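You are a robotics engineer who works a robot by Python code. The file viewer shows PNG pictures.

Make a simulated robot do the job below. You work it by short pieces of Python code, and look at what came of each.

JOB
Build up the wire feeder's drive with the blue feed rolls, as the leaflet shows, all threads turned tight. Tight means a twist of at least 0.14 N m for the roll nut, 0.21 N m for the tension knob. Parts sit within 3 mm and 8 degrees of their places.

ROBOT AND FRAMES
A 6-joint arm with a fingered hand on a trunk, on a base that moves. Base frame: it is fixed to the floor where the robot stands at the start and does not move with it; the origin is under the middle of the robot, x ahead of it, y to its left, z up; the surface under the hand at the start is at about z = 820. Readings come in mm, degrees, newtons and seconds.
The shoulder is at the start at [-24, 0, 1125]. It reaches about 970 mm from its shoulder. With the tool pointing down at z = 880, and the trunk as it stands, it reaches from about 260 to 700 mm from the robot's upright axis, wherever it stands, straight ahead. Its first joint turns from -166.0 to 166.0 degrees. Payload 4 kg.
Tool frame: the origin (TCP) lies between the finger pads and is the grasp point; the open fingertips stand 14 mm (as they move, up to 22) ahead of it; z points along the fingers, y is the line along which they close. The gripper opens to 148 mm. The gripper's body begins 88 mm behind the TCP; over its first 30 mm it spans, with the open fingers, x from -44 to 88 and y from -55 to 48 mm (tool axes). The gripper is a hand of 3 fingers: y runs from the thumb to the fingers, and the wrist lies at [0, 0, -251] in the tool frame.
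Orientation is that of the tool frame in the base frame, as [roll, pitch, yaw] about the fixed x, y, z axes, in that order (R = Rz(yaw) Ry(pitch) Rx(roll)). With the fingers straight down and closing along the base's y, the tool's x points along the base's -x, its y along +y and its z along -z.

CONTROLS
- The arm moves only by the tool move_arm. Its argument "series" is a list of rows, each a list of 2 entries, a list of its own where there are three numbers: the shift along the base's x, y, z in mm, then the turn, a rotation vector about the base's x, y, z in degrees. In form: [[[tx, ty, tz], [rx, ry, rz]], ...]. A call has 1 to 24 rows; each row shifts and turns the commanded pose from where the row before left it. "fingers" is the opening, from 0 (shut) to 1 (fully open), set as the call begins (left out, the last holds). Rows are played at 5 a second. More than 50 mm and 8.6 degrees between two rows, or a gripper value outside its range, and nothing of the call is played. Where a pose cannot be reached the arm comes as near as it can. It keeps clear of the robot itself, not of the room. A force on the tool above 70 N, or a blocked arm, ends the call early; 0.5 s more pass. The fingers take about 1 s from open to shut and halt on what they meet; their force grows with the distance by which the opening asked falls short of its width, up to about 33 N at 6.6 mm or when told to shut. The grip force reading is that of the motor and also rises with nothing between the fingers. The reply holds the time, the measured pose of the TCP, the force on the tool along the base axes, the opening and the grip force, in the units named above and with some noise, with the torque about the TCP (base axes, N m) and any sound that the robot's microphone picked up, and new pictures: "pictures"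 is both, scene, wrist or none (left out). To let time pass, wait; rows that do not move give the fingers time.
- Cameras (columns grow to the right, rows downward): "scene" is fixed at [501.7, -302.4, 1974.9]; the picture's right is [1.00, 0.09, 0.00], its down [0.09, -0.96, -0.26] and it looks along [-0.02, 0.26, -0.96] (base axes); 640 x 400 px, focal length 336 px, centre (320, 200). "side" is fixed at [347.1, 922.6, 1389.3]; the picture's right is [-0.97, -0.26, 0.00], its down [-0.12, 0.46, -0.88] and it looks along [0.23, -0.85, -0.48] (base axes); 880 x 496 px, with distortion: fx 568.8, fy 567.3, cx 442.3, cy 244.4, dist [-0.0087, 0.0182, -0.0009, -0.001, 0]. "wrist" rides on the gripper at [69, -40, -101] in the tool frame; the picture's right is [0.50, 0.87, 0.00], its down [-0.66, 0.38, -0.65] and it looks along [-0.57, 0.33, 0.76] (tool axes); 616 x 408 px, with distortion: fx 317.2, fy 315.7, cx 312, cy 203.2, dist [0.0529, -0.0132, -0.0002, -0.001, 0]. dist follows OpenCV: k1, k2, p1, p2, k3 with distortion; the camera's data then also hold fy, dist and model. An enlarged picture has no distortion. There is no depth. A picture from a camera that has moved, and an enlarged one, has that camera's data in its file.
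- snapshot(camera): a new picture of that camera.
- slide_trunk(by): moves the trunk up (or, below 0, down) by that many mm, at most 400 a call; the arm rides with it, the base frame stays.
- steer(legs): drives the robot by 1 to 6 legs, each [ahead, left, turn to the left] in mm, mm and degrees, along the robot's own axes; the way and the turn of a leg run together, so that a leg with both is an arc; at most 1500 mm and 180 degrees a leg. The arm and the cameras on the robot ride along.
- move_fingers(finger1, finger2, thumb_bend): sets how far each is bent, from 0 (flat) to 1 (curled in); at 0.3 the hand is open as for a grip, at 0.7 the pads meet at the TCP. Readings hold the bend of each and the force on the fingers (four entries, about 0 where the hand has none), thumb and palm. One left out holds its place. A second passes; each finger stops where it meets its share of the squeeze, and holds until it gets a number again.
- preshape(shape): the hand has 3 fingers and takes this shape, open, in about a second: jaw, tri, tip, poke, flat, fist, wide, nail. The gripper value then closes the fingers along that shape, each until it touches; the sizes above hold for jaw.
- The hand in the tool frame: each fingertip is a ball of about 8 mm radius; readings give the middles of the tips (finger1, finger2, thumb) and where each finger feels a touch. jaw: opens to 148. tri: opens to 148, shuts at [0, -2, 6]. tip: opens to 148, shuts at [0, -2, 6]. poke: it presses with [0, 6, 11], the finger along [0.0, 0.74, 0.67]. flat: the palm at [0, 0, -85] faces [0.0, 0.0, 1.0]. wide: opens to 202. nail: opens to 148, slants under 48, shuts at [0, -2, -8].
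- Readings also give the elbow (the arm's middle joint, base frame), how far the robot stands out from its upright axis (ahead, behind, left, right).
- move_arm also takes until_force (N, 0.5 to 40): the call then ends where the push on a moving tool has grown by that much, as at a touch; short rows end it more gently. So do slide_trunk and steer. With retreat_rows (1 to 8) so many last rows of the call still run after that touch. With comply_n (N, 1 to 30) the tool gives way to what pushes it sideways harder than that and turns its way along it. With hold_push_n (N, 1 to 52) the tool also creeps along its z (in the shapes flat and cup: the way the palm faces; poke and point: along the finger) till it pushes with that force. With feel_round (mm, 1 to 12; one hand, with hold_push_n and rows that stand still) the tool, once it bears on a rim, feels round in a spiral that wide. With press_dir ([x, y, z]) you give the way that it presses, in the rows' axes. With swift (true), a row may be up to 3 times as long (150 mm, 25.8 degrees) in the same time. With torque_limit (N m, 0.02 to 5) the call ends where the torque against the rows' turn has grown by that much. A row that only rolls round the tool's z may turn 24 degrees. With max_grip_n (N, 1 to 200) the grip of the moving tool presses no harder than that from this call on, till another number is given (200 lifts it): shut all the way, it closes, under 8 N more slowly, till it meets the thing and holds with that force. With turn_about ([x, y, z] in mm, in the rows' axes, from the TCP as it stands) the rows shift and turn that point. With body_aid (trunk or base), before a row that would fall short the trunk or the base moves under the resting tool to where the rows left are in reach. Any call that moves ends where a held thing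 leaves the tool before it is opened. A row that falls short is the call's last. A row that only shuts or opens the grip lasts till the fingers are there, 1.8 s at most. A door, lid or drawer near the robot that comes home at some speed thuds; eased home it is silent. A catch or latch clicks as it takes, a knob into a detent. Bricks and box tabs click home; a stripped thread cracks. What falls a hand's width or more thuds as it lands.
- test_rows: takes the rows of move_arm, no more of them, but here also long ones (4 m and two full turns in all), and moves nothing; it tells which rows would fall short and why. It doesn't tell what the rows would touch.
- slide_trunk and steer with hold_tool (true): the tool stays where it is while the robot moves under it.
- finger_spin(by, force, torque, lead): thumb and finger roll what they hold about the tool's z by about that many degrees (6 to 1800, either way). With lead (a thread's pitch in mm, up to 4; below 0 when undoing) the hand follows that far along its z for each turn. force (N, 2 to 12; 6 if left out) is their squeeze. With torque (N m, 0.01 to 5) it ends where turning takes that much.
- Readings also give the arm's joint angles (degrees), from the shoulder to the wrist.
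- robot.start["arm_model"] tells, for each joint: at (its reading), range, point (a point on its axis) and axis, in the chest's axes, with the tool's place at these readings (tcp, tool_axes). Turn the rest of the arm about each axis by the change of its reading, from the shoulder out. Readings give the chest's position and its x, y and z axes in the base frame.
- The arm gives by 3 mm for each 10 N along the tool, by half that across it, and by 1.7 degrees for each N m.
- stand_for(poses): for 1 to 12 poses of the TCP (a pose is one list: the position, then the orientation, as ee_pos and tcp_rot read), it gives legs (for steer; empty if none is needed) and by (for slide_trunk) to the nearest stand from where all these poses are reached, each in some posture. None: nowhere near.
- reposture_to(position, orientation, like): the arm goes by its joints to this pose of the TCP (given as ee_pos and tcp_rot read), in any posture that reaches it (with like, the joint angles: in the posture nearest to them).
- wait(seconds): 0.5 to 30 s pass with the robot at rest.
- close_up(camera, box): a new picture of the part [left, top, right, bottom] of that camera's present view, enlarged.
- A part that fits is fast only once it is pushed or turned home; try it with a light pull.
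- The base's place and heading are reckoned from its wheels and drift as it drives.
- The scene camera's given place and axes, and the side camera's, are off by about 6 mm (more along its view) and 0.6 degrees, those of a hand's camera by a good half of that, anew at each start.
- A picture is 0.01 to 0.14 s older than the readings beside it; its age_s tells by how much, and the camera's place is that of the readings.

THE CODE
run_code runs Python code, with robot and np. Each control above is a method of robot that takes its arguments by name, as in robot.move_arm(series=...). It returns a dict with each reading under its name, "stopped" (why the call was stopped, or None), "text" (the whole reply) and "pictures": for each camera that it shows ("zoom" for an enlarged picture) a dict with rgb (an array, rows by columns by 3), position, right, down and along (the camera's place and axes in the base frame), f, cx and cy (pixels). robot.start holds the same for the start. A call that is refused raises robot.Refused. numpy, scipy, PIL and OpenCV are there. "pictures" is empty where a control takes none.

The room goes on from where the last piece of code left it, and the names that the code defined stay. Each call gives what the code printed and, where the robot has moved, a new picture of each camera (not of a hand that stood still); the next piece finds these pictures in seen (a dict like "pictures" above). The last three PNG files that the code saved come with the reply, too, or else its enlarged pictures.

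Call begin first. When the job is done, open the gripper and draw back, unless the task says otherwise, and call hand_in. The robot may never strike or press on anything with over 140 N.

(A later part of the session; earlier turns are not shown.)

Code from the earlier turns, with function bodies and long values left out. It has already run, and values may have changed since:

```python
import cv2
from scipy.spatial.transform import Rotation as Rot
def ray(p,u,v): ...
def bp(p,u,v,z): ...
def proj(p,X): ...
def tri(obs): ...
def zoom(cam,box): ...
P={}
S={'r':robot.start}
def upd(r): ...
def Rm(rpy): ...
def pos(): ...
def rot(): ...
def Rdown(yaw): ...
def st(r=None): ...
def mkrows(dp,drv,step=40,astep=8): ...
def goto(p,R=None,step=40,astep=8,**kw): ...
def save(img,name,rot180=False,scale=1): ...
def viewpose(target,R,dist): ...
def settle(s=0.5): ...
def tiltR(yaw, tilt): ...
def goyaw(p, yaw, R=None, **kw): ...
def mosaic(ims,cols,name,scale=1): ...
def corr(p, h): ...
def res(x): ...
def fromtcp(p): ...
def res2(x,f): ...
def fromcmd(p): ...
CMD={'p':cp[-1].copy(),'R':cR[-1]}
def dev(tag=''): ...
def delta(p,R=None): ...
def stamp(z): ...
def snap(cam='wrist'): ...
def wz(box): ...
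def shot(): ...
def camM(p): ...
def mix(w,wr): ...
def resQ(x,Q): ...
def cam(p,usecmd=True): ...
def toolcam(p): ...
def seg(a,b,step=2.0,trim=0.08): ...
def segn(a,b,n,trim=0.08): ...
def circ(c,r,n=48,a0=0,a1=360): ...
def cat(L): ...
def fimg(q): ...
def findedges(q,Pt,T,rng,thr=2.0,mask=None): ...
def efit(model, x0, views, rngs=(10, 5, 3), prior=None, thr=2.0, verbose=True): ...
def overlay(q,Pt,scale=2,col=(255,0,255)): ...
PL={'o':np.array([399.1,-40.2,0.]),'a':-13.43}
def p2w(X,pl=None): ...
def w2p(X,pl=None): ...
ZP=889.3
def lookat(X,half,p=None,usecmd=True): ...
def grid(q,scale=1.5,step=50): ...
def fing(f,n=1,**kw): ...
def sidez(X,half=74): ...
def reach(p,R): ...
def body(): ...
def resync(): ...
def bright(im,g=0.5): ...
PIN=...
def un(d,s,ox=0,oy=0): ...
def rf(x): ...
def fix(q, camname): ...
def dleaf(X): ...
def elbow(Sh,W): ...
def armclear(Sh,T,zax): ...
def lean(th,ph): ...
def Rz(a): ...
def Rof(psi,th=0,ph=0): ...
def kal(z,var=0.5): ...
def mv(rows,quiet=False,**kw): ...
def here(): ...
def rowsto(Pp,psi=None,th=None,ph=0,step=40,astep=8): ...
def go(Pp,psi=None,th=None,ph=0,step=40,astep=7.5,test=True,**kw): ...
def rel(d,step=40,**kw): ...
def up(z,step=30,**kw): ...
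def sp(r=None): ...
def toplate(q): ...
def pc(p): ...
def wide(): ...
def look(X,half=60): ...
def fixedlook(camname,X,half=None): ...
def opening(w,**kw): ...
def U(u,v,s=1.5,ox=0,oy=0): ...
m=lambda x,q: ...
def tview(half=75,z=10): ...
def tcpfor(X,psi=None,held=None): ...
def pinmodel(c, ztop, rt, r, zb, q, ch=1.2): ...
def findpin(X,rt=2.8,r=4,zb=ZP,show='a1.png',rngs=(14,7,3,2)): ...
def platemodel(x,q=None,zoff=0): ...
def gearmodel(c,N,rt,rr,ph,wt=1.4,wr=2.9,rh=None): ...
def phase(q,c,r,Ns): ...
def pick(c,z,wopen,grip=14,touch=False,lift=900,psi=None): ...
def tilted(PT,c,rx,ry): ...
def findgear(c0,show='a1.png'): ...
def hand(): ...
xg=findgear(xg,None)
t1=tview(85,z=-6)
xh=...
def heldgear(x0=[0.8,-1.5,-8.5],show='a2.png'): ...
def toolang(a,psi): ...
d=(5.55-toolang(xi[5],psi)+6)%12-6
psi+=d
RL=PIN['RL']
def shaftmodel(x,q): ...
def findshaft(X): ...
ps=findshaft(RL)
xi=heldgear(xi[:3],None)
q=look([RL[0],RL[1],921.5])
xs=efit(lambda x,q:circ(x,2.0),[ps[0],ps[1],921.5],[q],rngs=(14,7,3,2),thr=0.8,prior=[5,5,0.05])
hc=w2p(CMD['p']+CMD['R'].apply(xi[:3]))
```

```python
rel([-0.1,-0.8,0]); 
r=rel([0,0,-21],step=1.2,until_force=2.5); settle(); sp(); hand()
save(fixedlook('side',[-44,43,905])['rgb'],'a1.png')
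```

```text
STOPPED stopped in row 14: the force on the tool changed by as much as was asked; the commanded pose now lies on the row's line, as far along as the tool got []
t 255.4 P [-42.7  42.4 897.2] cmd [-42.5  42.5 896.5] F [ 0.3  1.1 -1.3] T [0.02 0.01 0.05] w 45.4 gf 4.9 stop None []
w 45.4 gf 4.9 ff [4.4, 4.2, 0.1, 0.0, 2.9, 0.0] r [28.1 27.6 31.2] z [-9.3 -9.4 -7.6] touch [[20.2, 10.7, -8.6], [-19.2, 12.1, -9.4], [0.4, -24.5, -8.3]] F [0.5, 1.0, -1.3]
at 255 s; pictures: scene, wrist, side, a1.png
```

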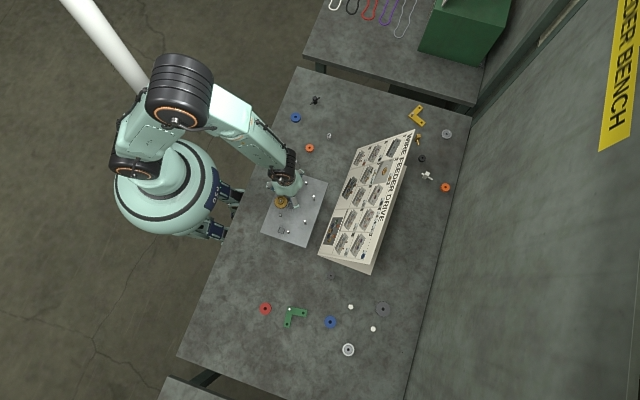

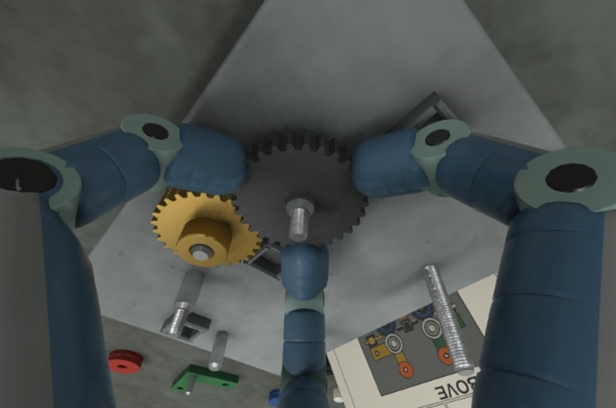

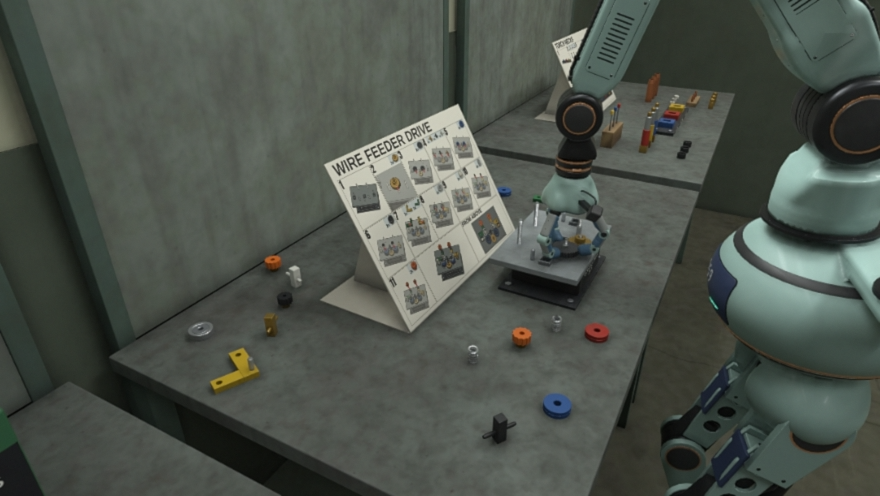

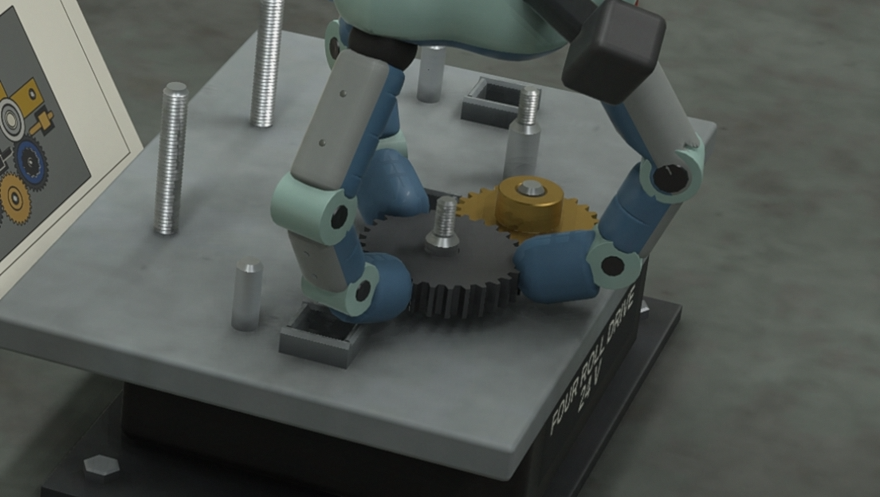

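```python
rel([0,0,1.5]); opening(49.5); sp(); settle(); up(960,step=15); settle()
q=look([-50,25,898],100); save(q['rgb'],'a2.png',scale=1.5)
qs=fixedlook('side',[-44,43,905])
save(overlay(qs,cat([circ([RL[0],RL[1],ZP],24.9,90),circ([RL[0],RL[1],ZP+9],24.9,90)])[0],1.5),'a1.png')
```

```text
t 256.8 P [-42.6  42.5 899.7] cmd [-42.5  42.5 898. ] F [ 0.3  0.4 -0.4] T [-0.03  0.02  0.  ] w 47.7 gf 0.1 stop None []
at 259 s; pictures: scene, wrist, side, a2.png, a1.png
```

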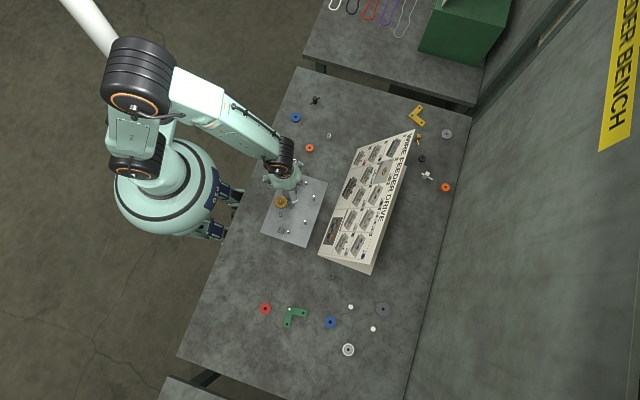

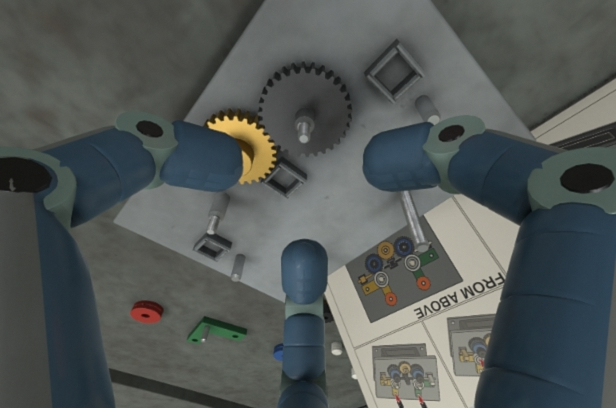

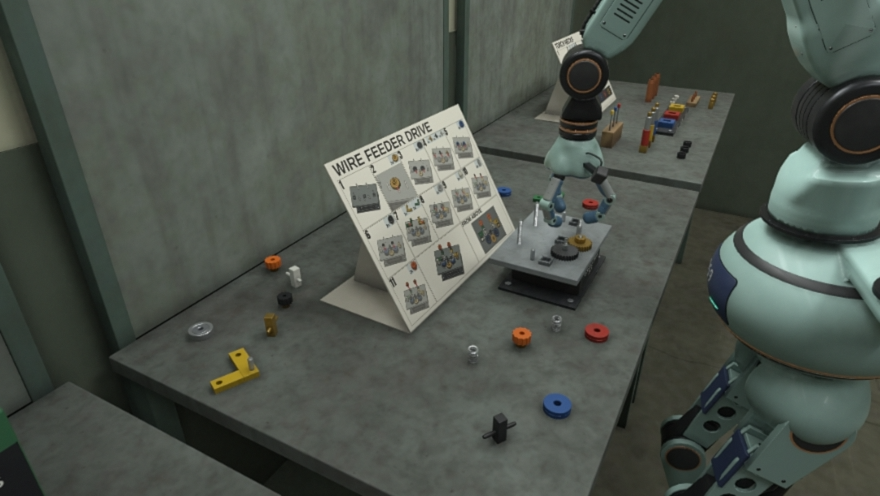

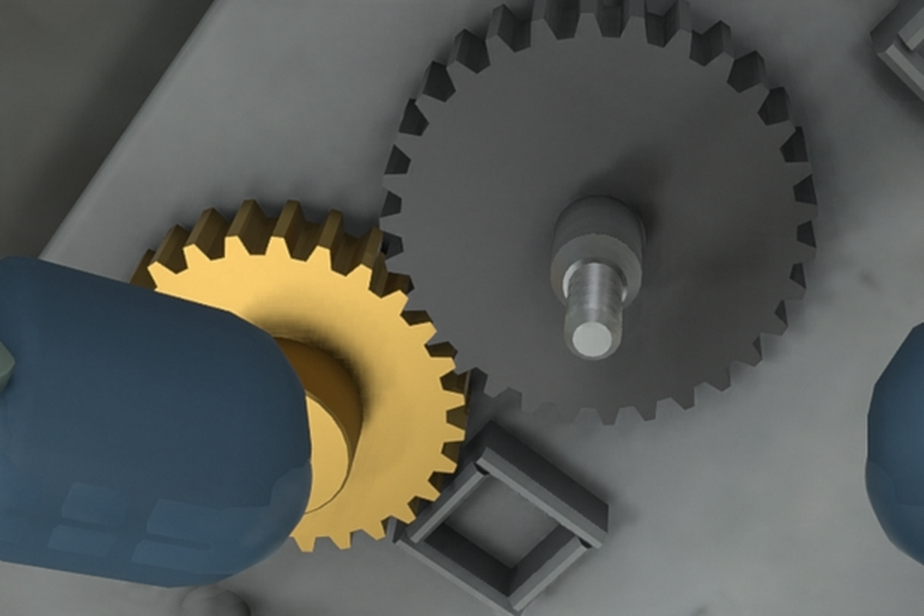

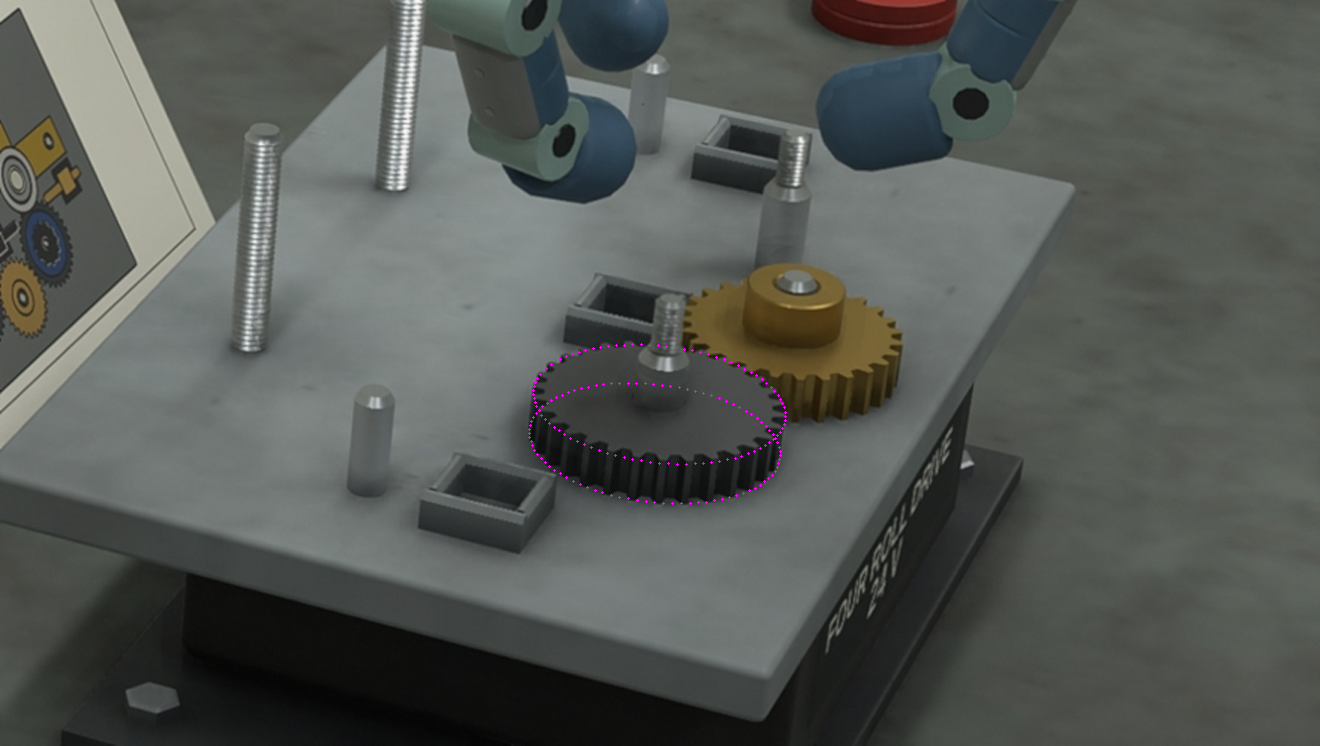

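```python
up(1020); upd(robot.preshape(shape='tip')); opening(100); go([-60,-30,1030],psi=0)
def basep():
    b=S['r']['robot x, y, heading']; return w2p([b[0],b[1],0])[:2], b[2]-PL['a']
def drive(u,v,head=0):
    b,h=basep(); d=Rz(-h).apply([u-b[0],v-b[1],0]); legs=[]
    if abs(head-h)>0.5:
        legs.append([0,0,head-h]); d=Rz(-head).apply([u-b[0],v-b[1],0])
    legs.append([float(d[0]),float(d[1]),0]); print(legs)
    h0=h; t0=S['r']['t']
    r=upd(robot.steer(legs=legs)); print('stop',r['stopped'],'dt',r['t']-t0); settle(1)
    b,h=basep(); print('now',b,h); S['psi']+=h-h0
    CMD['R']=rot(); CMD['p']=pos(); CMD['var']=np.array([.5,.5,.5]); body(); return r
print(basep())
r=drive(-395,-230); sp()
```

```text
(array([-399.2 ,  -51.73]), 13.43)
[[0, 0, -13.43], [4.20126305754485, -178.26798309305084, 0]]
stop None dt 3.1000000000000227
now [-391.62 -227.27] 0.23000000000000043
base [-34.6, -170.3, -13.2] chest [ -69.6 -163.3 1171. ] pitch 3.8 torso [ -81.22 -160.55  897.68] shoulder [ -40.47 -170.2  1169.04] out [415.0, 260.0, 350.0, 260.0] travel [-318.0, -1.0] elbow [55.1, -205.9, 1533.1] [9.1, 6.4, 0.0, 132.3, 0.3, 37.7, -56.0]
t 268.5 P [ -58.8 -283.3 1031. ] cmd [ -58.8 -283.3 1031. ] F [0.3 1.5 0.4] T [0.04 0.01 0.  ] w 99.9 gf 0.1 stop None []
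at 268 s; pictures: scene, wrist, side
```

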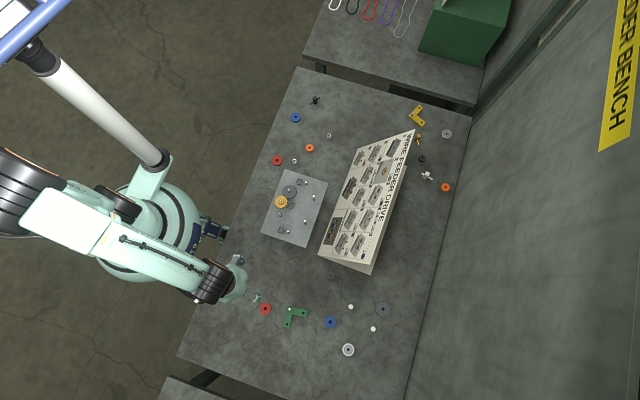

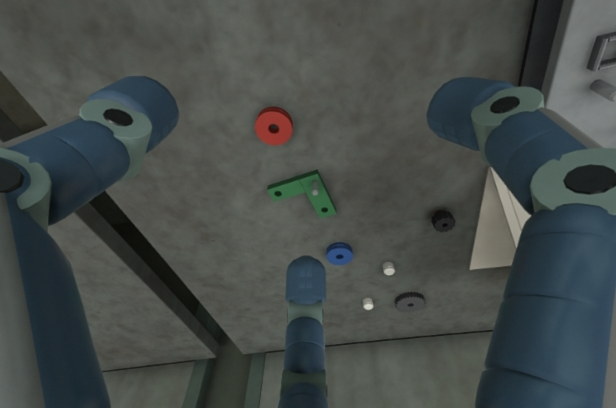

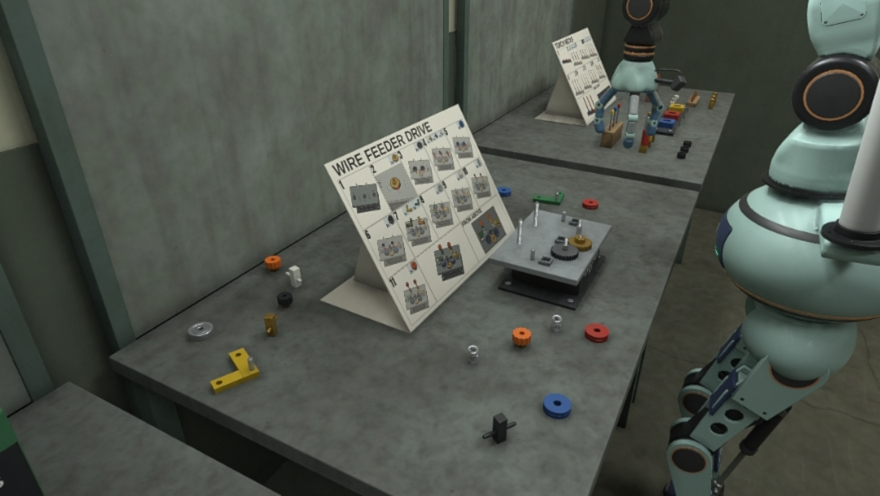

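```python
def fingermask(q):
    hsv=cv2.cvtColor(np.ascontiguousarray(q['rgb']),cv2.COLOR_RGB2HSV)
    return cv2.dilate((hsv[...,1]>55).astype(np.uint8),np.ones((7,7),np.uint8))>0
def platefull(x,q=None):
    c=np.array([[-90,-117,ZP],[70,-117,ZP],[70,117,ZP],[-90,117,ZP]])
    L=[segn(c[i],c[(i+1)%4],60,0.03) for i in range(4)]
    if q is not None: # an edge whose side face is seen is weaker: keep it, the fit is robust
        pass
    Pt,T=cat(L); R=Rz(x[2]); return R.apply(Pt)+[x[0],x[1],x[3] if len(x)>3 else 0],R.apply(T)
def reloc(poses,apply=True,rngs=(16,8,4,2)):
    qs=[]
    for p,psi in poses:
        go(p,psi=psi); settle(); q=look([-10,0,ZP],185); q['mask']=fingermask(q); qs.append(q)
    x=efit(platefull,[0,0,0],qs,rngs=rngs,thr=2.5)
    mosaic([overlay(q,np.vstack([platefull(x)[0],Rz(x[2]).apply(np.array(list(PIN.values())))+[x[0],x[1],0]]),1.3) for q in qs],len(qs),'m.png')
    if apply:
        PL['o']=p2w([x[0],x[1],0]); PL['a']+=x[2]; S['psi']-=x[2]
    return x
opening(148)
x=reloc([([-70,-60,1020],45),([-60,0,1020],0)])
print(PL,basep())
```

```text
fit [-0.74  3.37  0.21] n 332 of 480 med 0.44 inl 0.71
{'o': array([399.16, -36.75,   0.  ]), 'a': np.float64(-13.21740081603065)} (array([-391.74, -229.19]), np.float64(0.017400816030651356))
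at 276 s; pictures: scene, wrist, side, m.png
```

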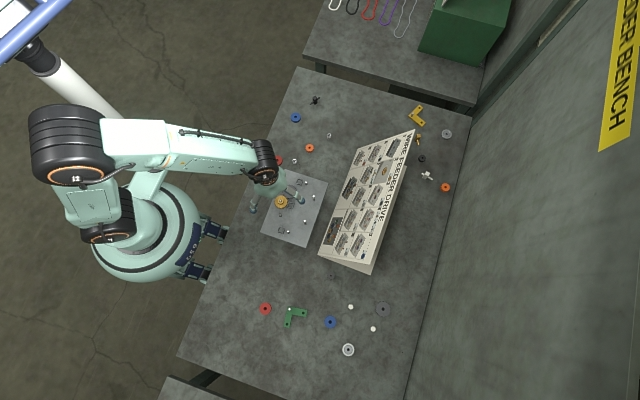

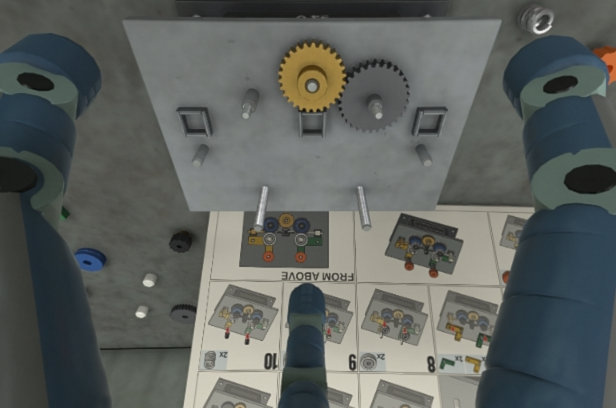

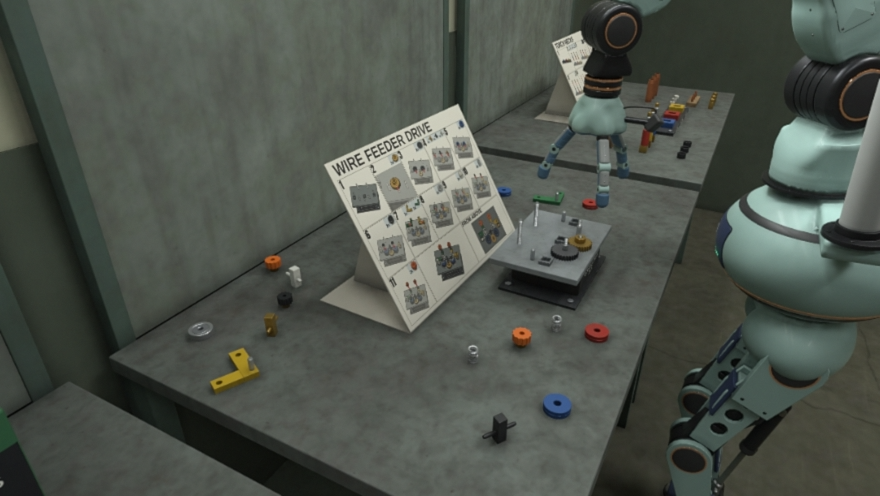

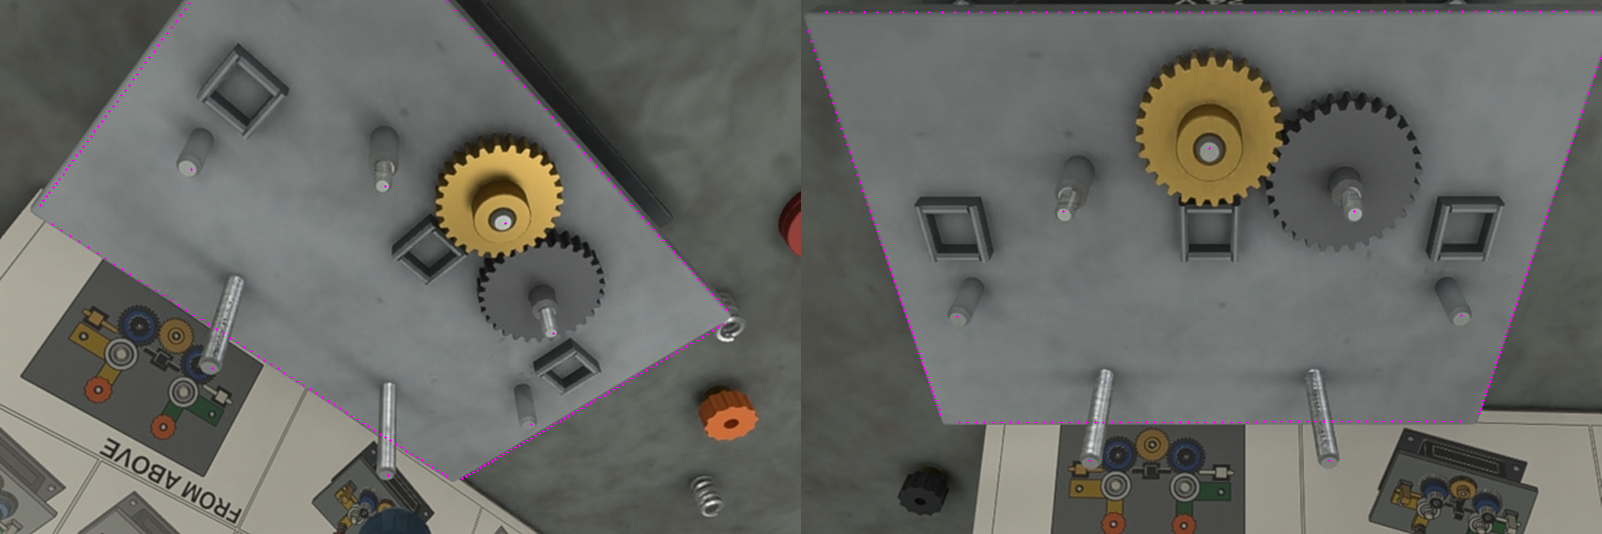

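```python
opening(60); go([-60,-230,1030],psi=0)
def leg(d):
    t0=S['r']['t']; b0=basep()[0]; r=upd(robot.steer(legs=[[d,0,0]])); print(d,b0.round(1),'->',basep()[0].round(1),'dt',round(r['t']-t0,2),r['stopped']); return r
leg(-150)
for i in range(5):
    r=leg(30)
    if r['stopped']: break
```

```text
-150 [-391.7 -229.3] -> [-538.5 -227.4] dt 1.9 None
30 [-538.5 -227.4] -> [-511. -230.] dt 1.5 None
30 [-511. -230.] -> [-481.8 -233.5] dt 1.4 None
30 [-481.8 -233.5] -> [-452.2 -231.3] dt 1.4 None
30 [-452.2 -231.3] -> [-421.5 -227.6] dt 1.4 None
30 [-421.5 -227.6] -> [-392.2 -231.9] dt 1.5 None
at 289 s; pictures: scene, wrist, side
```

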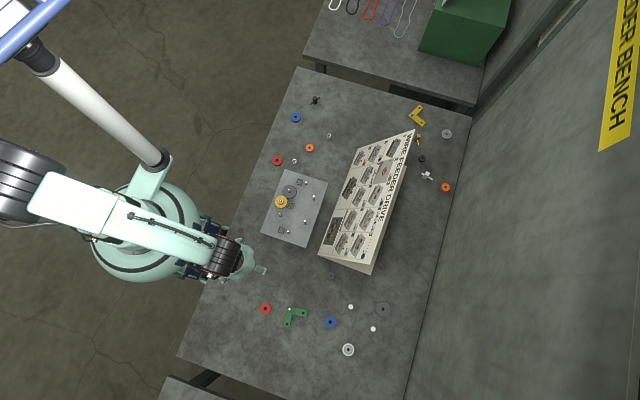

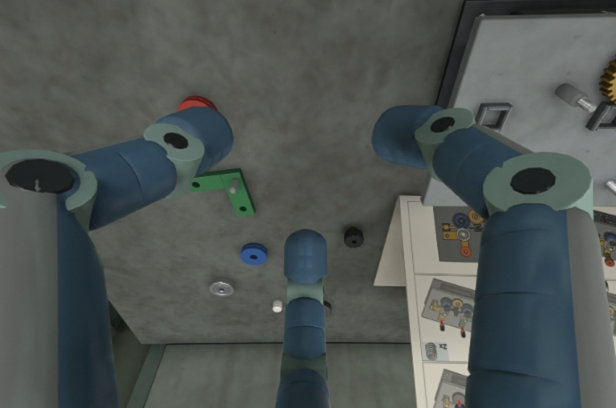

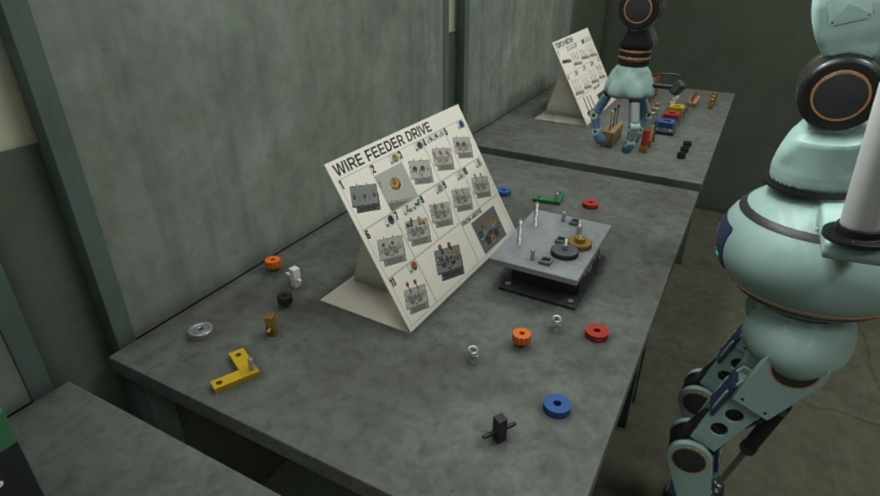

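```python
leg(45); settle(1); body(); print(basep())
qs=fixedlook('side',[-211,-230,820],80)
ed=np.vstack([np.array([[u,v,z] for v in np.arange(-330,-130,4)]) for u,z in [(-211,820.6)]]+[np.array([[u,-230,820.6] for u in np.arange(-261,-210,10)])])
save(overlay(qs,ed,1.5),'a1.png')
qc=fixedlook('scene',[-211,-230,820],60); save(overlay(qc,ed,1.5),'a2.png')
```

```text
45 [-392.2 -231.9] -> [-346.4 -231.7] dt 1.5 None
base [9.1, -183.2, -13.4] chest [ -26.7 -174.8 1171.6] pitch 3.8 torso [ -38.3  -172.05  898.28] shoulder [   2.43 -181.72 1169.63] out [406.0, 260.0, 350.0, 260.0] travel [-318.0, -1.0] elbow [102.5, -206.6, 1532.1] [0.0, 5.6, 0.0, 133.4, 0.2, 37.0, -60.2]
(array([-346.24, -231.76]), np.float64(-0.1825991839693497))
at 291 s; pictures: scene, wrist, side, a1.png, a2.png
```

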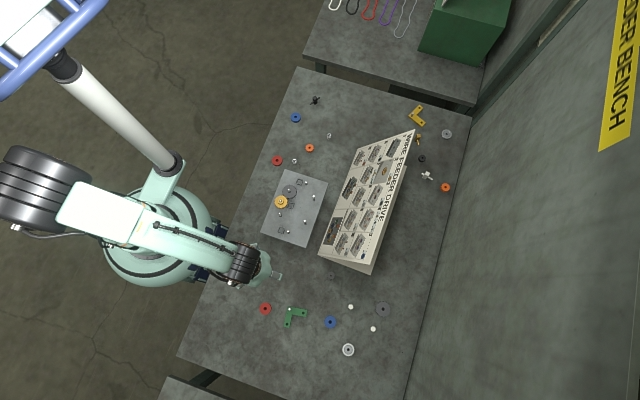

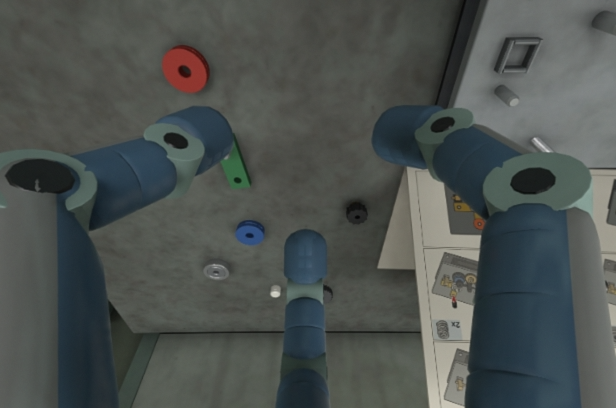

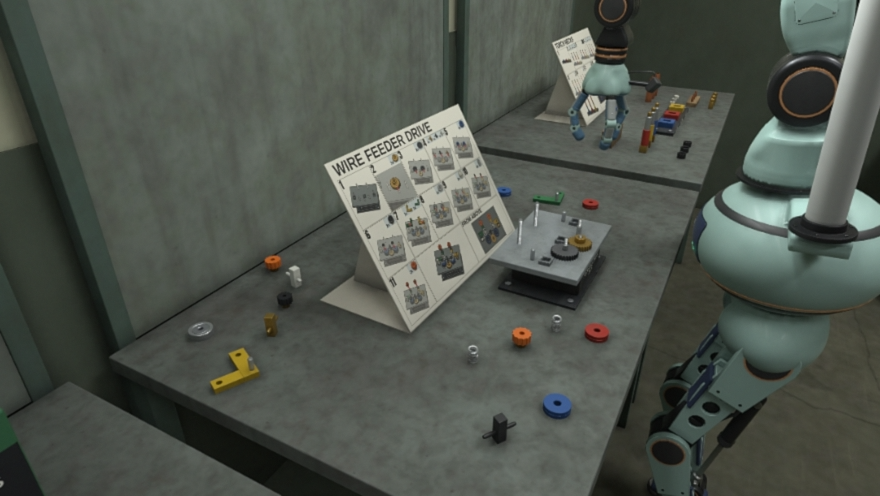

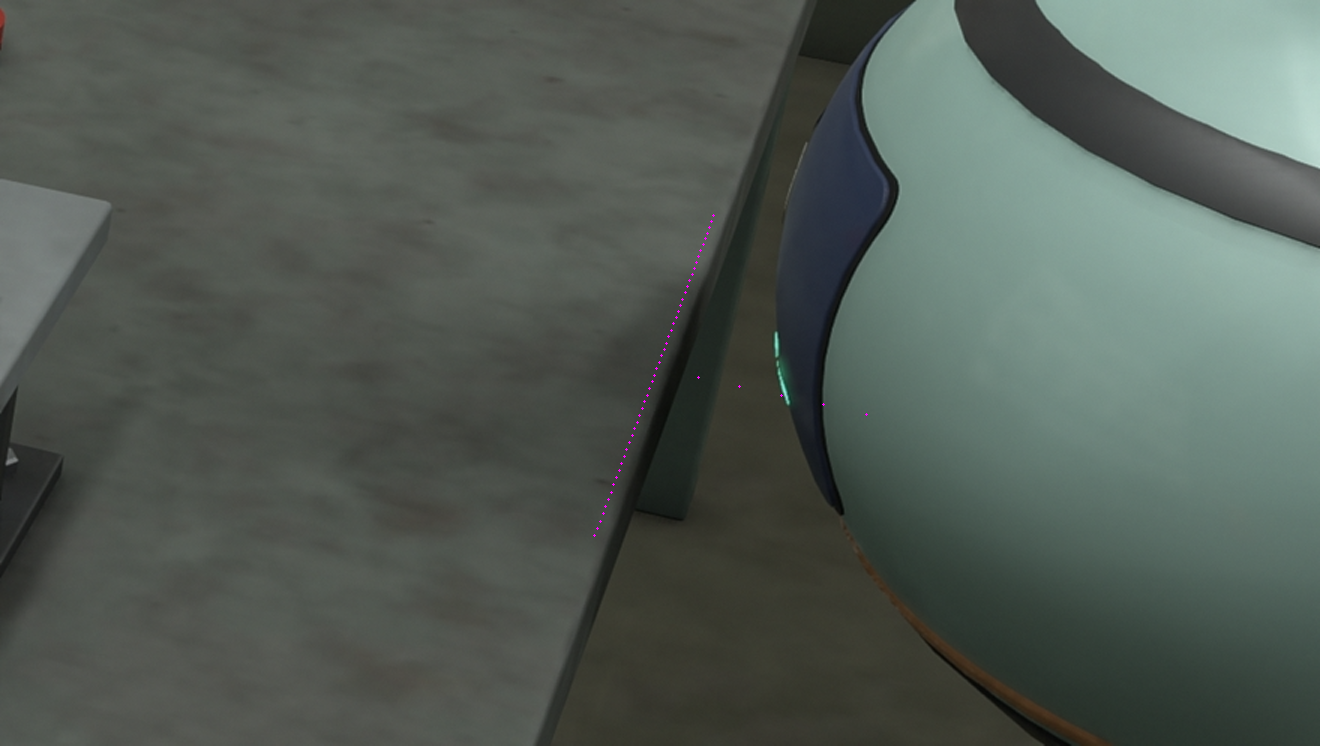

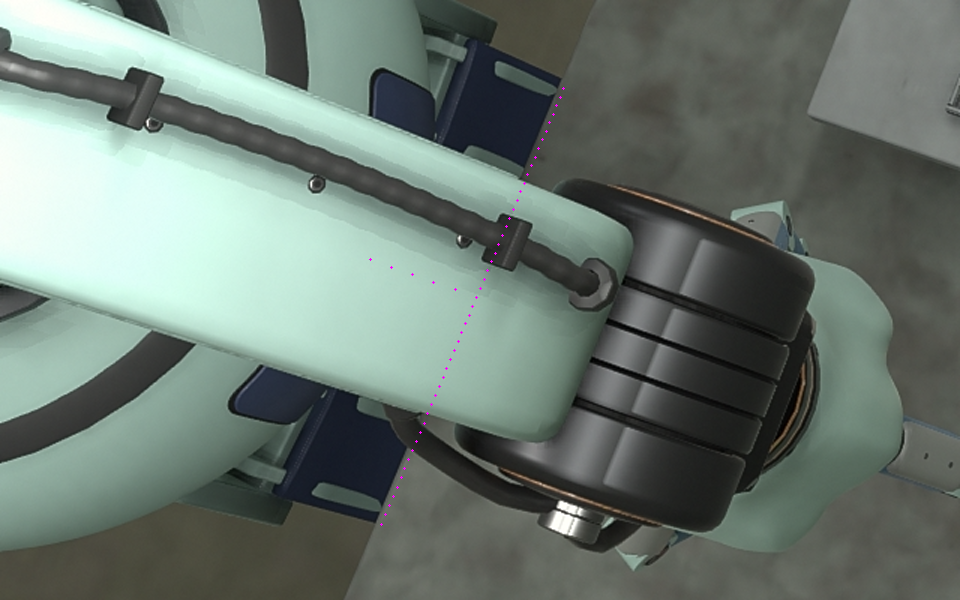

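```python
r=leg(16); settle(1); body(); print(basep())
CMD['R']=rot(); CMD['p']=pos(); CMD['var']=np.array([.5,.5,.5])
opening(148); x=reloc([([-60,-60,1020],45),([-50,0,1020],0)]); print(basep())
opening(60); go([0,-230,1000],psi=0)
def can(Pp,psi,th=0,ph=0):
    dp=p2w(Pp)-CMD['p']; drv=(Rof(psi,th,ph)*CMD['R'].inv()).as_rotvec(degrees=True)
    return robot.test_rows(series=[[dp.tolist(),drv.tolist()]])['text'].split('\n')[0][:160]
for z in (819,836,880): print(z,can([371.2,-217,z],0),'|',can([357.3,-286,z],0))
```

```text
16 [-346.2 -231.8] -> [-331.5 -233.6] dt 1.2 None
base [23.0, -188.4, -13.5] chest [ -13.  -178.8 1172.1] pitch 3.8 torso [ -24.62 -176.05  898.78] shoulder [  16.13 -185.72 1170.13] out [406.0, 260.0, 350.0, 260.0] travel [-318.0, -1.0] elbow [114.3, -208.9, 1533.5] [0.0, 5.6, 0.0, 133.4, 0.2, 37.0, -60.2]
(array([-331.52, -233.64]), np.float64(-0.28259918396934935))
fit [ 1.85 -1.71 -0.07] n 396 of 480 med 0.54 inl 0.82
(array([-333.1 , -232.32]), np.float64(-0.21461706453218454))
819 every row is in reach | every row is in reach
836 every row is in reach | every row is in reach
880 every row is in reach | every row is in reach
at 304 s; pictures: scene, wrist, side, m.png
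```

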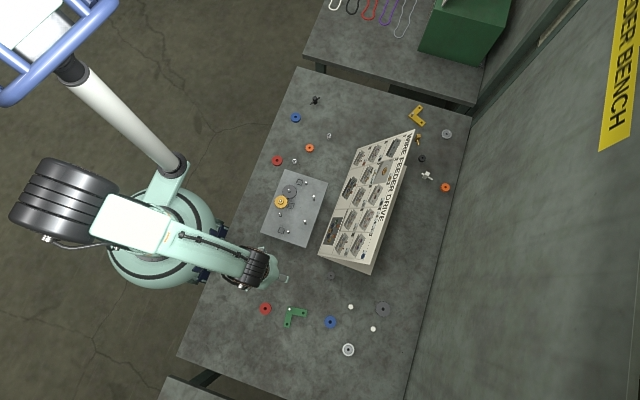

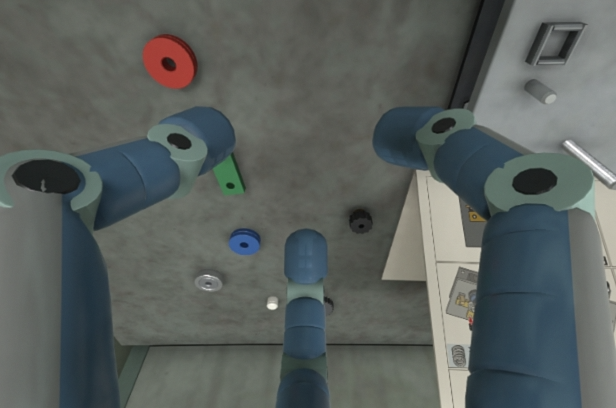

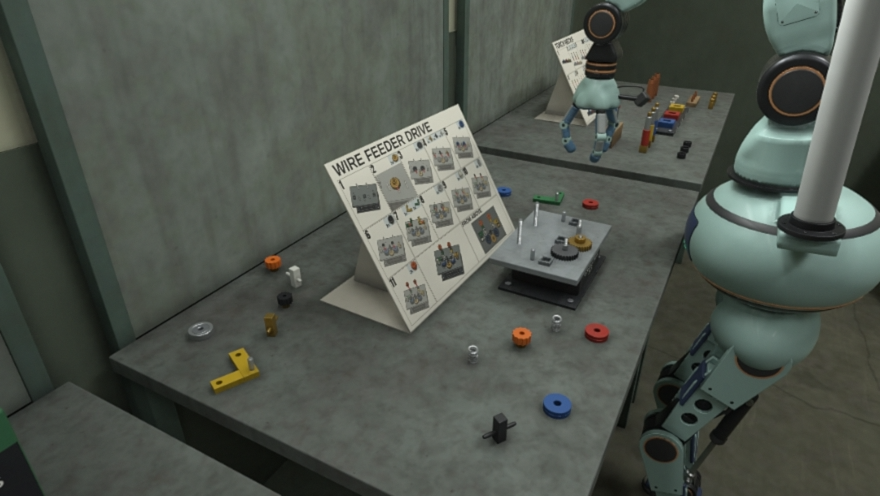

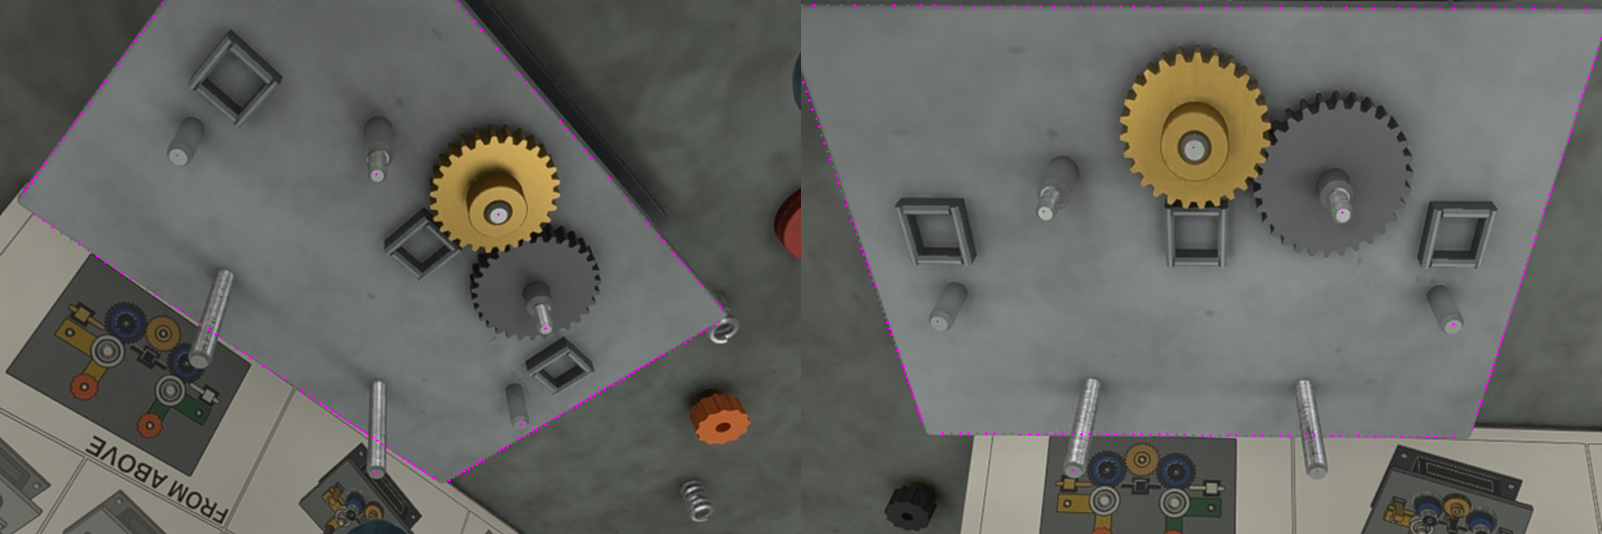

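```python
def handpts(rt=None,shape=None):
    shape=shape or S['r']['shape']; rt=rt if rt is not None else np.linalg.norm(np.array(S['r']['fingertips'])[:,:2],axis=1).max()
    if shape=='nail' and rt<45: prof=[(rt,-8),(rt+21,-20),(rt+34,-58),(28,-100)]
    else: prof=[(rt,6),(min(rt+13,85),-13),(min(rt+21,78),-52),(28,-100)]
    L=[]
    for a in (30,150,270):
        for (r0,z0),(r1,z1) in zip(prof[:-1],prof[1:]):
            for t in np.linspace(0,1,5): r=r0+(r1-r0)*t; L.append([r*np.cos(np.radians(a)),r*np.sin(np.radians(a)),z0+(z1-z0)*t,11.5])
        L.append([27*np.cos(np.radians(a)),27*np.sin(np.radians(a)),-118,26])
    L+=[[0,0,-120,42],[0,0,-145,36],[0,0,-175,34],[0,0,-205,42],[0,0,-251,58]]
    L+=[[76,-44,-110,22],[60,-35,-135,14],[45,-26,-140,14]]
    return np.array(L)
def shoulder():
    r=S['r']; return w2p(np.array(r['chest position'])+np.array(r['chest axes']).T@[30,0,0])
def clearance(Pp,Rp,hp=None,Sh=None):
    hp=handpts() if hp is None else hp; X=Rp.apply(hp[:,:3])+Pp; W=Pp+Rp.apply([0,0,-251]); Sh=shoulder() if Sh is None else Sh
    E=elbow(Sh,W); t=np.linspace(0,1,25)[:,None]
    c={'hand':(dleaf(X)-hp[:,3]).min(),'fore':(dleaf(W+(E-W)*t)-48).min(),'wall':(508-X[:,0]-hp[:,3]).min()}
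    k=min(c,key=c.get); return round(c[k],1),k
def pathclear(rows):
    p=CMD['p'].copy();R=CMD['R'];best=(999,'');hp=handpts()
    for a,b in rows:
        for h in range(2):
            p=p+np.array(a)/2;R=Rot.from_rotvec(np.array(b)/2,degrees=True)*R
            best=min(best,clearance(w2p(p),Rz(-PL['a'])*R,hp))
    return best
def go(Pp,psi=None,th=None,ph=0,step=40,astep=7.5,test=True,margin=10,**kw):
    rows,psi,l1=rowsto(Pp,psi,th,ph,step,astep)
    c=pathclear(rows)
    if c[0]<margin: raise RuntimeError('clearance %s'%(c,))
    if c[0]<25: print('clearance',c)
    if test:
        t=robot.test_rows(series=rows[:24])['text']
        if not t.startswith('every row'): raise RuntimeError(t)
    r=mv(rows,**kw); S['psi']=psi; S['lean']=l1
    if r['stopped'] and 'until_force' not in kw: raise RuntimeError('stopped: '+r['text'])
    return r
upd(robot.preshape(shape='nail')); opening(49.5)
T=P['gear2']
go([200,-240,900],psi=-30); go([T[0]-15,T[1],872],step=25); settle(); sp(); body()
xg=findgear(T)
```

```text
t 312.7 P [ 356.6 -217.   873.2] cmd [ 356.3 -217.   872.4] F [-0.1  0.3  1. ] T [ 0.03 -0.02 -0.01] w 49.3 gf 0.1 stop None []
base [23.0, -188.4, -13.5] chest [ -13.1 -178.8 1172.1] pitch 3.8 torso [ -24.72 -176.05  898.78] shoulder [  16.03 -185.72 1170.13] out [765.0, 260.0, 350.0, 260.0] travel [-318.0, -1.0] elbow [378.3, -262.3, 1243.7] [-1.1, 69.3, 0.0, 43.3, -0.1, 63.7, -28.7]
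fit [ 370.7  -216.06] n 48 of 48 med 0.05 inl 1.0
fit [ 370.7  -216.05    0.36] n 189 of 210 med 0.1 inl 0.98
at 313 s; pictures: scene, wrist, side, a1.png
```

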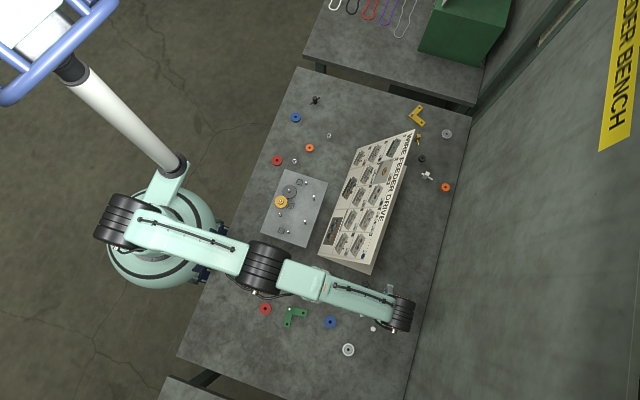

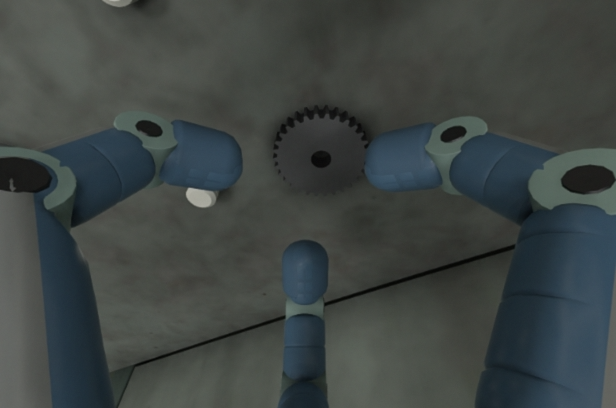

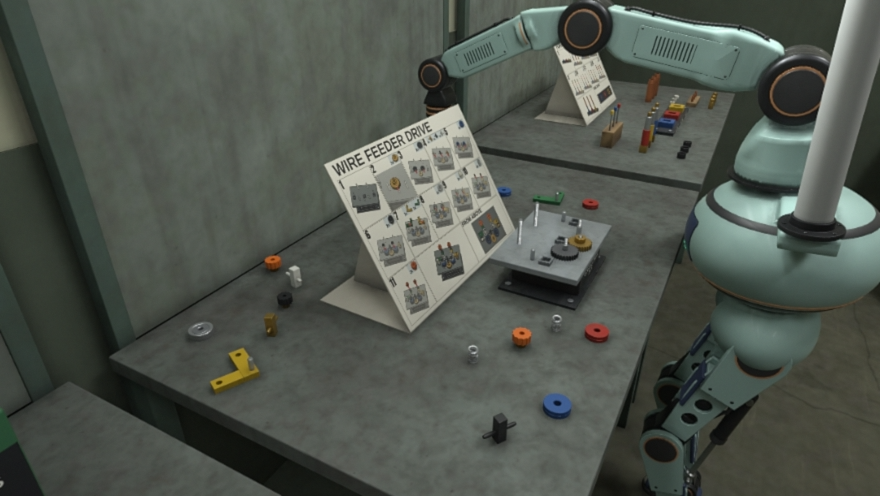

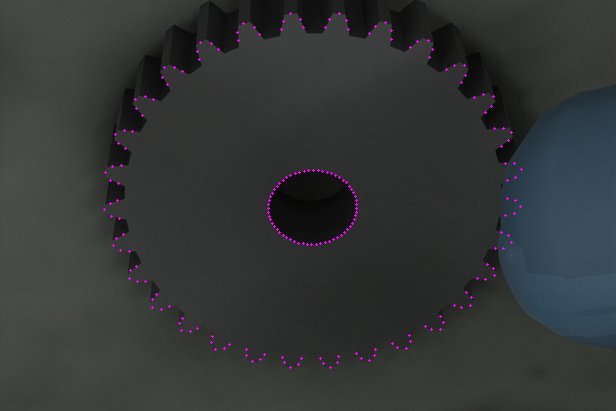

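```python
def picknail(c,grip=5,zs=840,push=3):
    go([c[0],c[1],zs],step=15); settle()
    r=rel([0,0,817-zs],step=1.2,until_force=3,quiet=True); settle(); sp()
    if pos()[2]>825: raise RuntimeError('touched early')
    r=fing(0,n=4,max_grip_n=grip,hold_push_n=push); hand()
    rel([0,0,8],step=2); settle(1); sp(); hand()
picknail(xg)
xi=heldgear()
```

```text
t 319.4 P [ 369.5 -217.   823.3] cmd [ 370.2 -216.1  822.1] F [-0.2  0.9  0.2] T [-0.03  0.    0.02] w 49.3 gf 0.0 stop None []
w 44.9 gf 4.9 ff [3.8, 4.5, 0.0, 0.0, 2.6, 0.0] r [26.8 28.8 29.6] z [-8.4 -9.1 -9.1] touch [[18.9, 9.7, -8.9], [-19.8, 11.0, -8.4], [-0.7, -24.0, -8.6]] F [1.2, 0.3, 3.0]
t 323.5 P [ 370.2 -215.8  826.6] cmd [ 370.2 -216.   827.3] F [ 0.4 -0.4 -2.2] T [-0.02  0.01 -0.02] w 44.6 gf 5.0 stop None []
w 44.6 gf 5.0 ff [3.5, 3.4, 0.0, 0.0, 2.2, 0.1] r [27.4 29.2 31.1] z [-8.  -8.4 -7.9] touch [[18.7, 9.9, -7.4], [-19.7, 9.9, -7.6], [-1.7, -24.2, -7.9]] F [0.3, -0.5, -2.2]
fit [-0.02 -1.7  -8.03 -0.16  0.5 ] n 65 of 60 med 0.04 inl 1.0
fit [-0.14 -1.63 -7.87 -0.14  0.43 -1.17] n 173 of 210 med 0.08 inl 0.99
at 323 s; pictures: scene, wrist, side, a2.png
```

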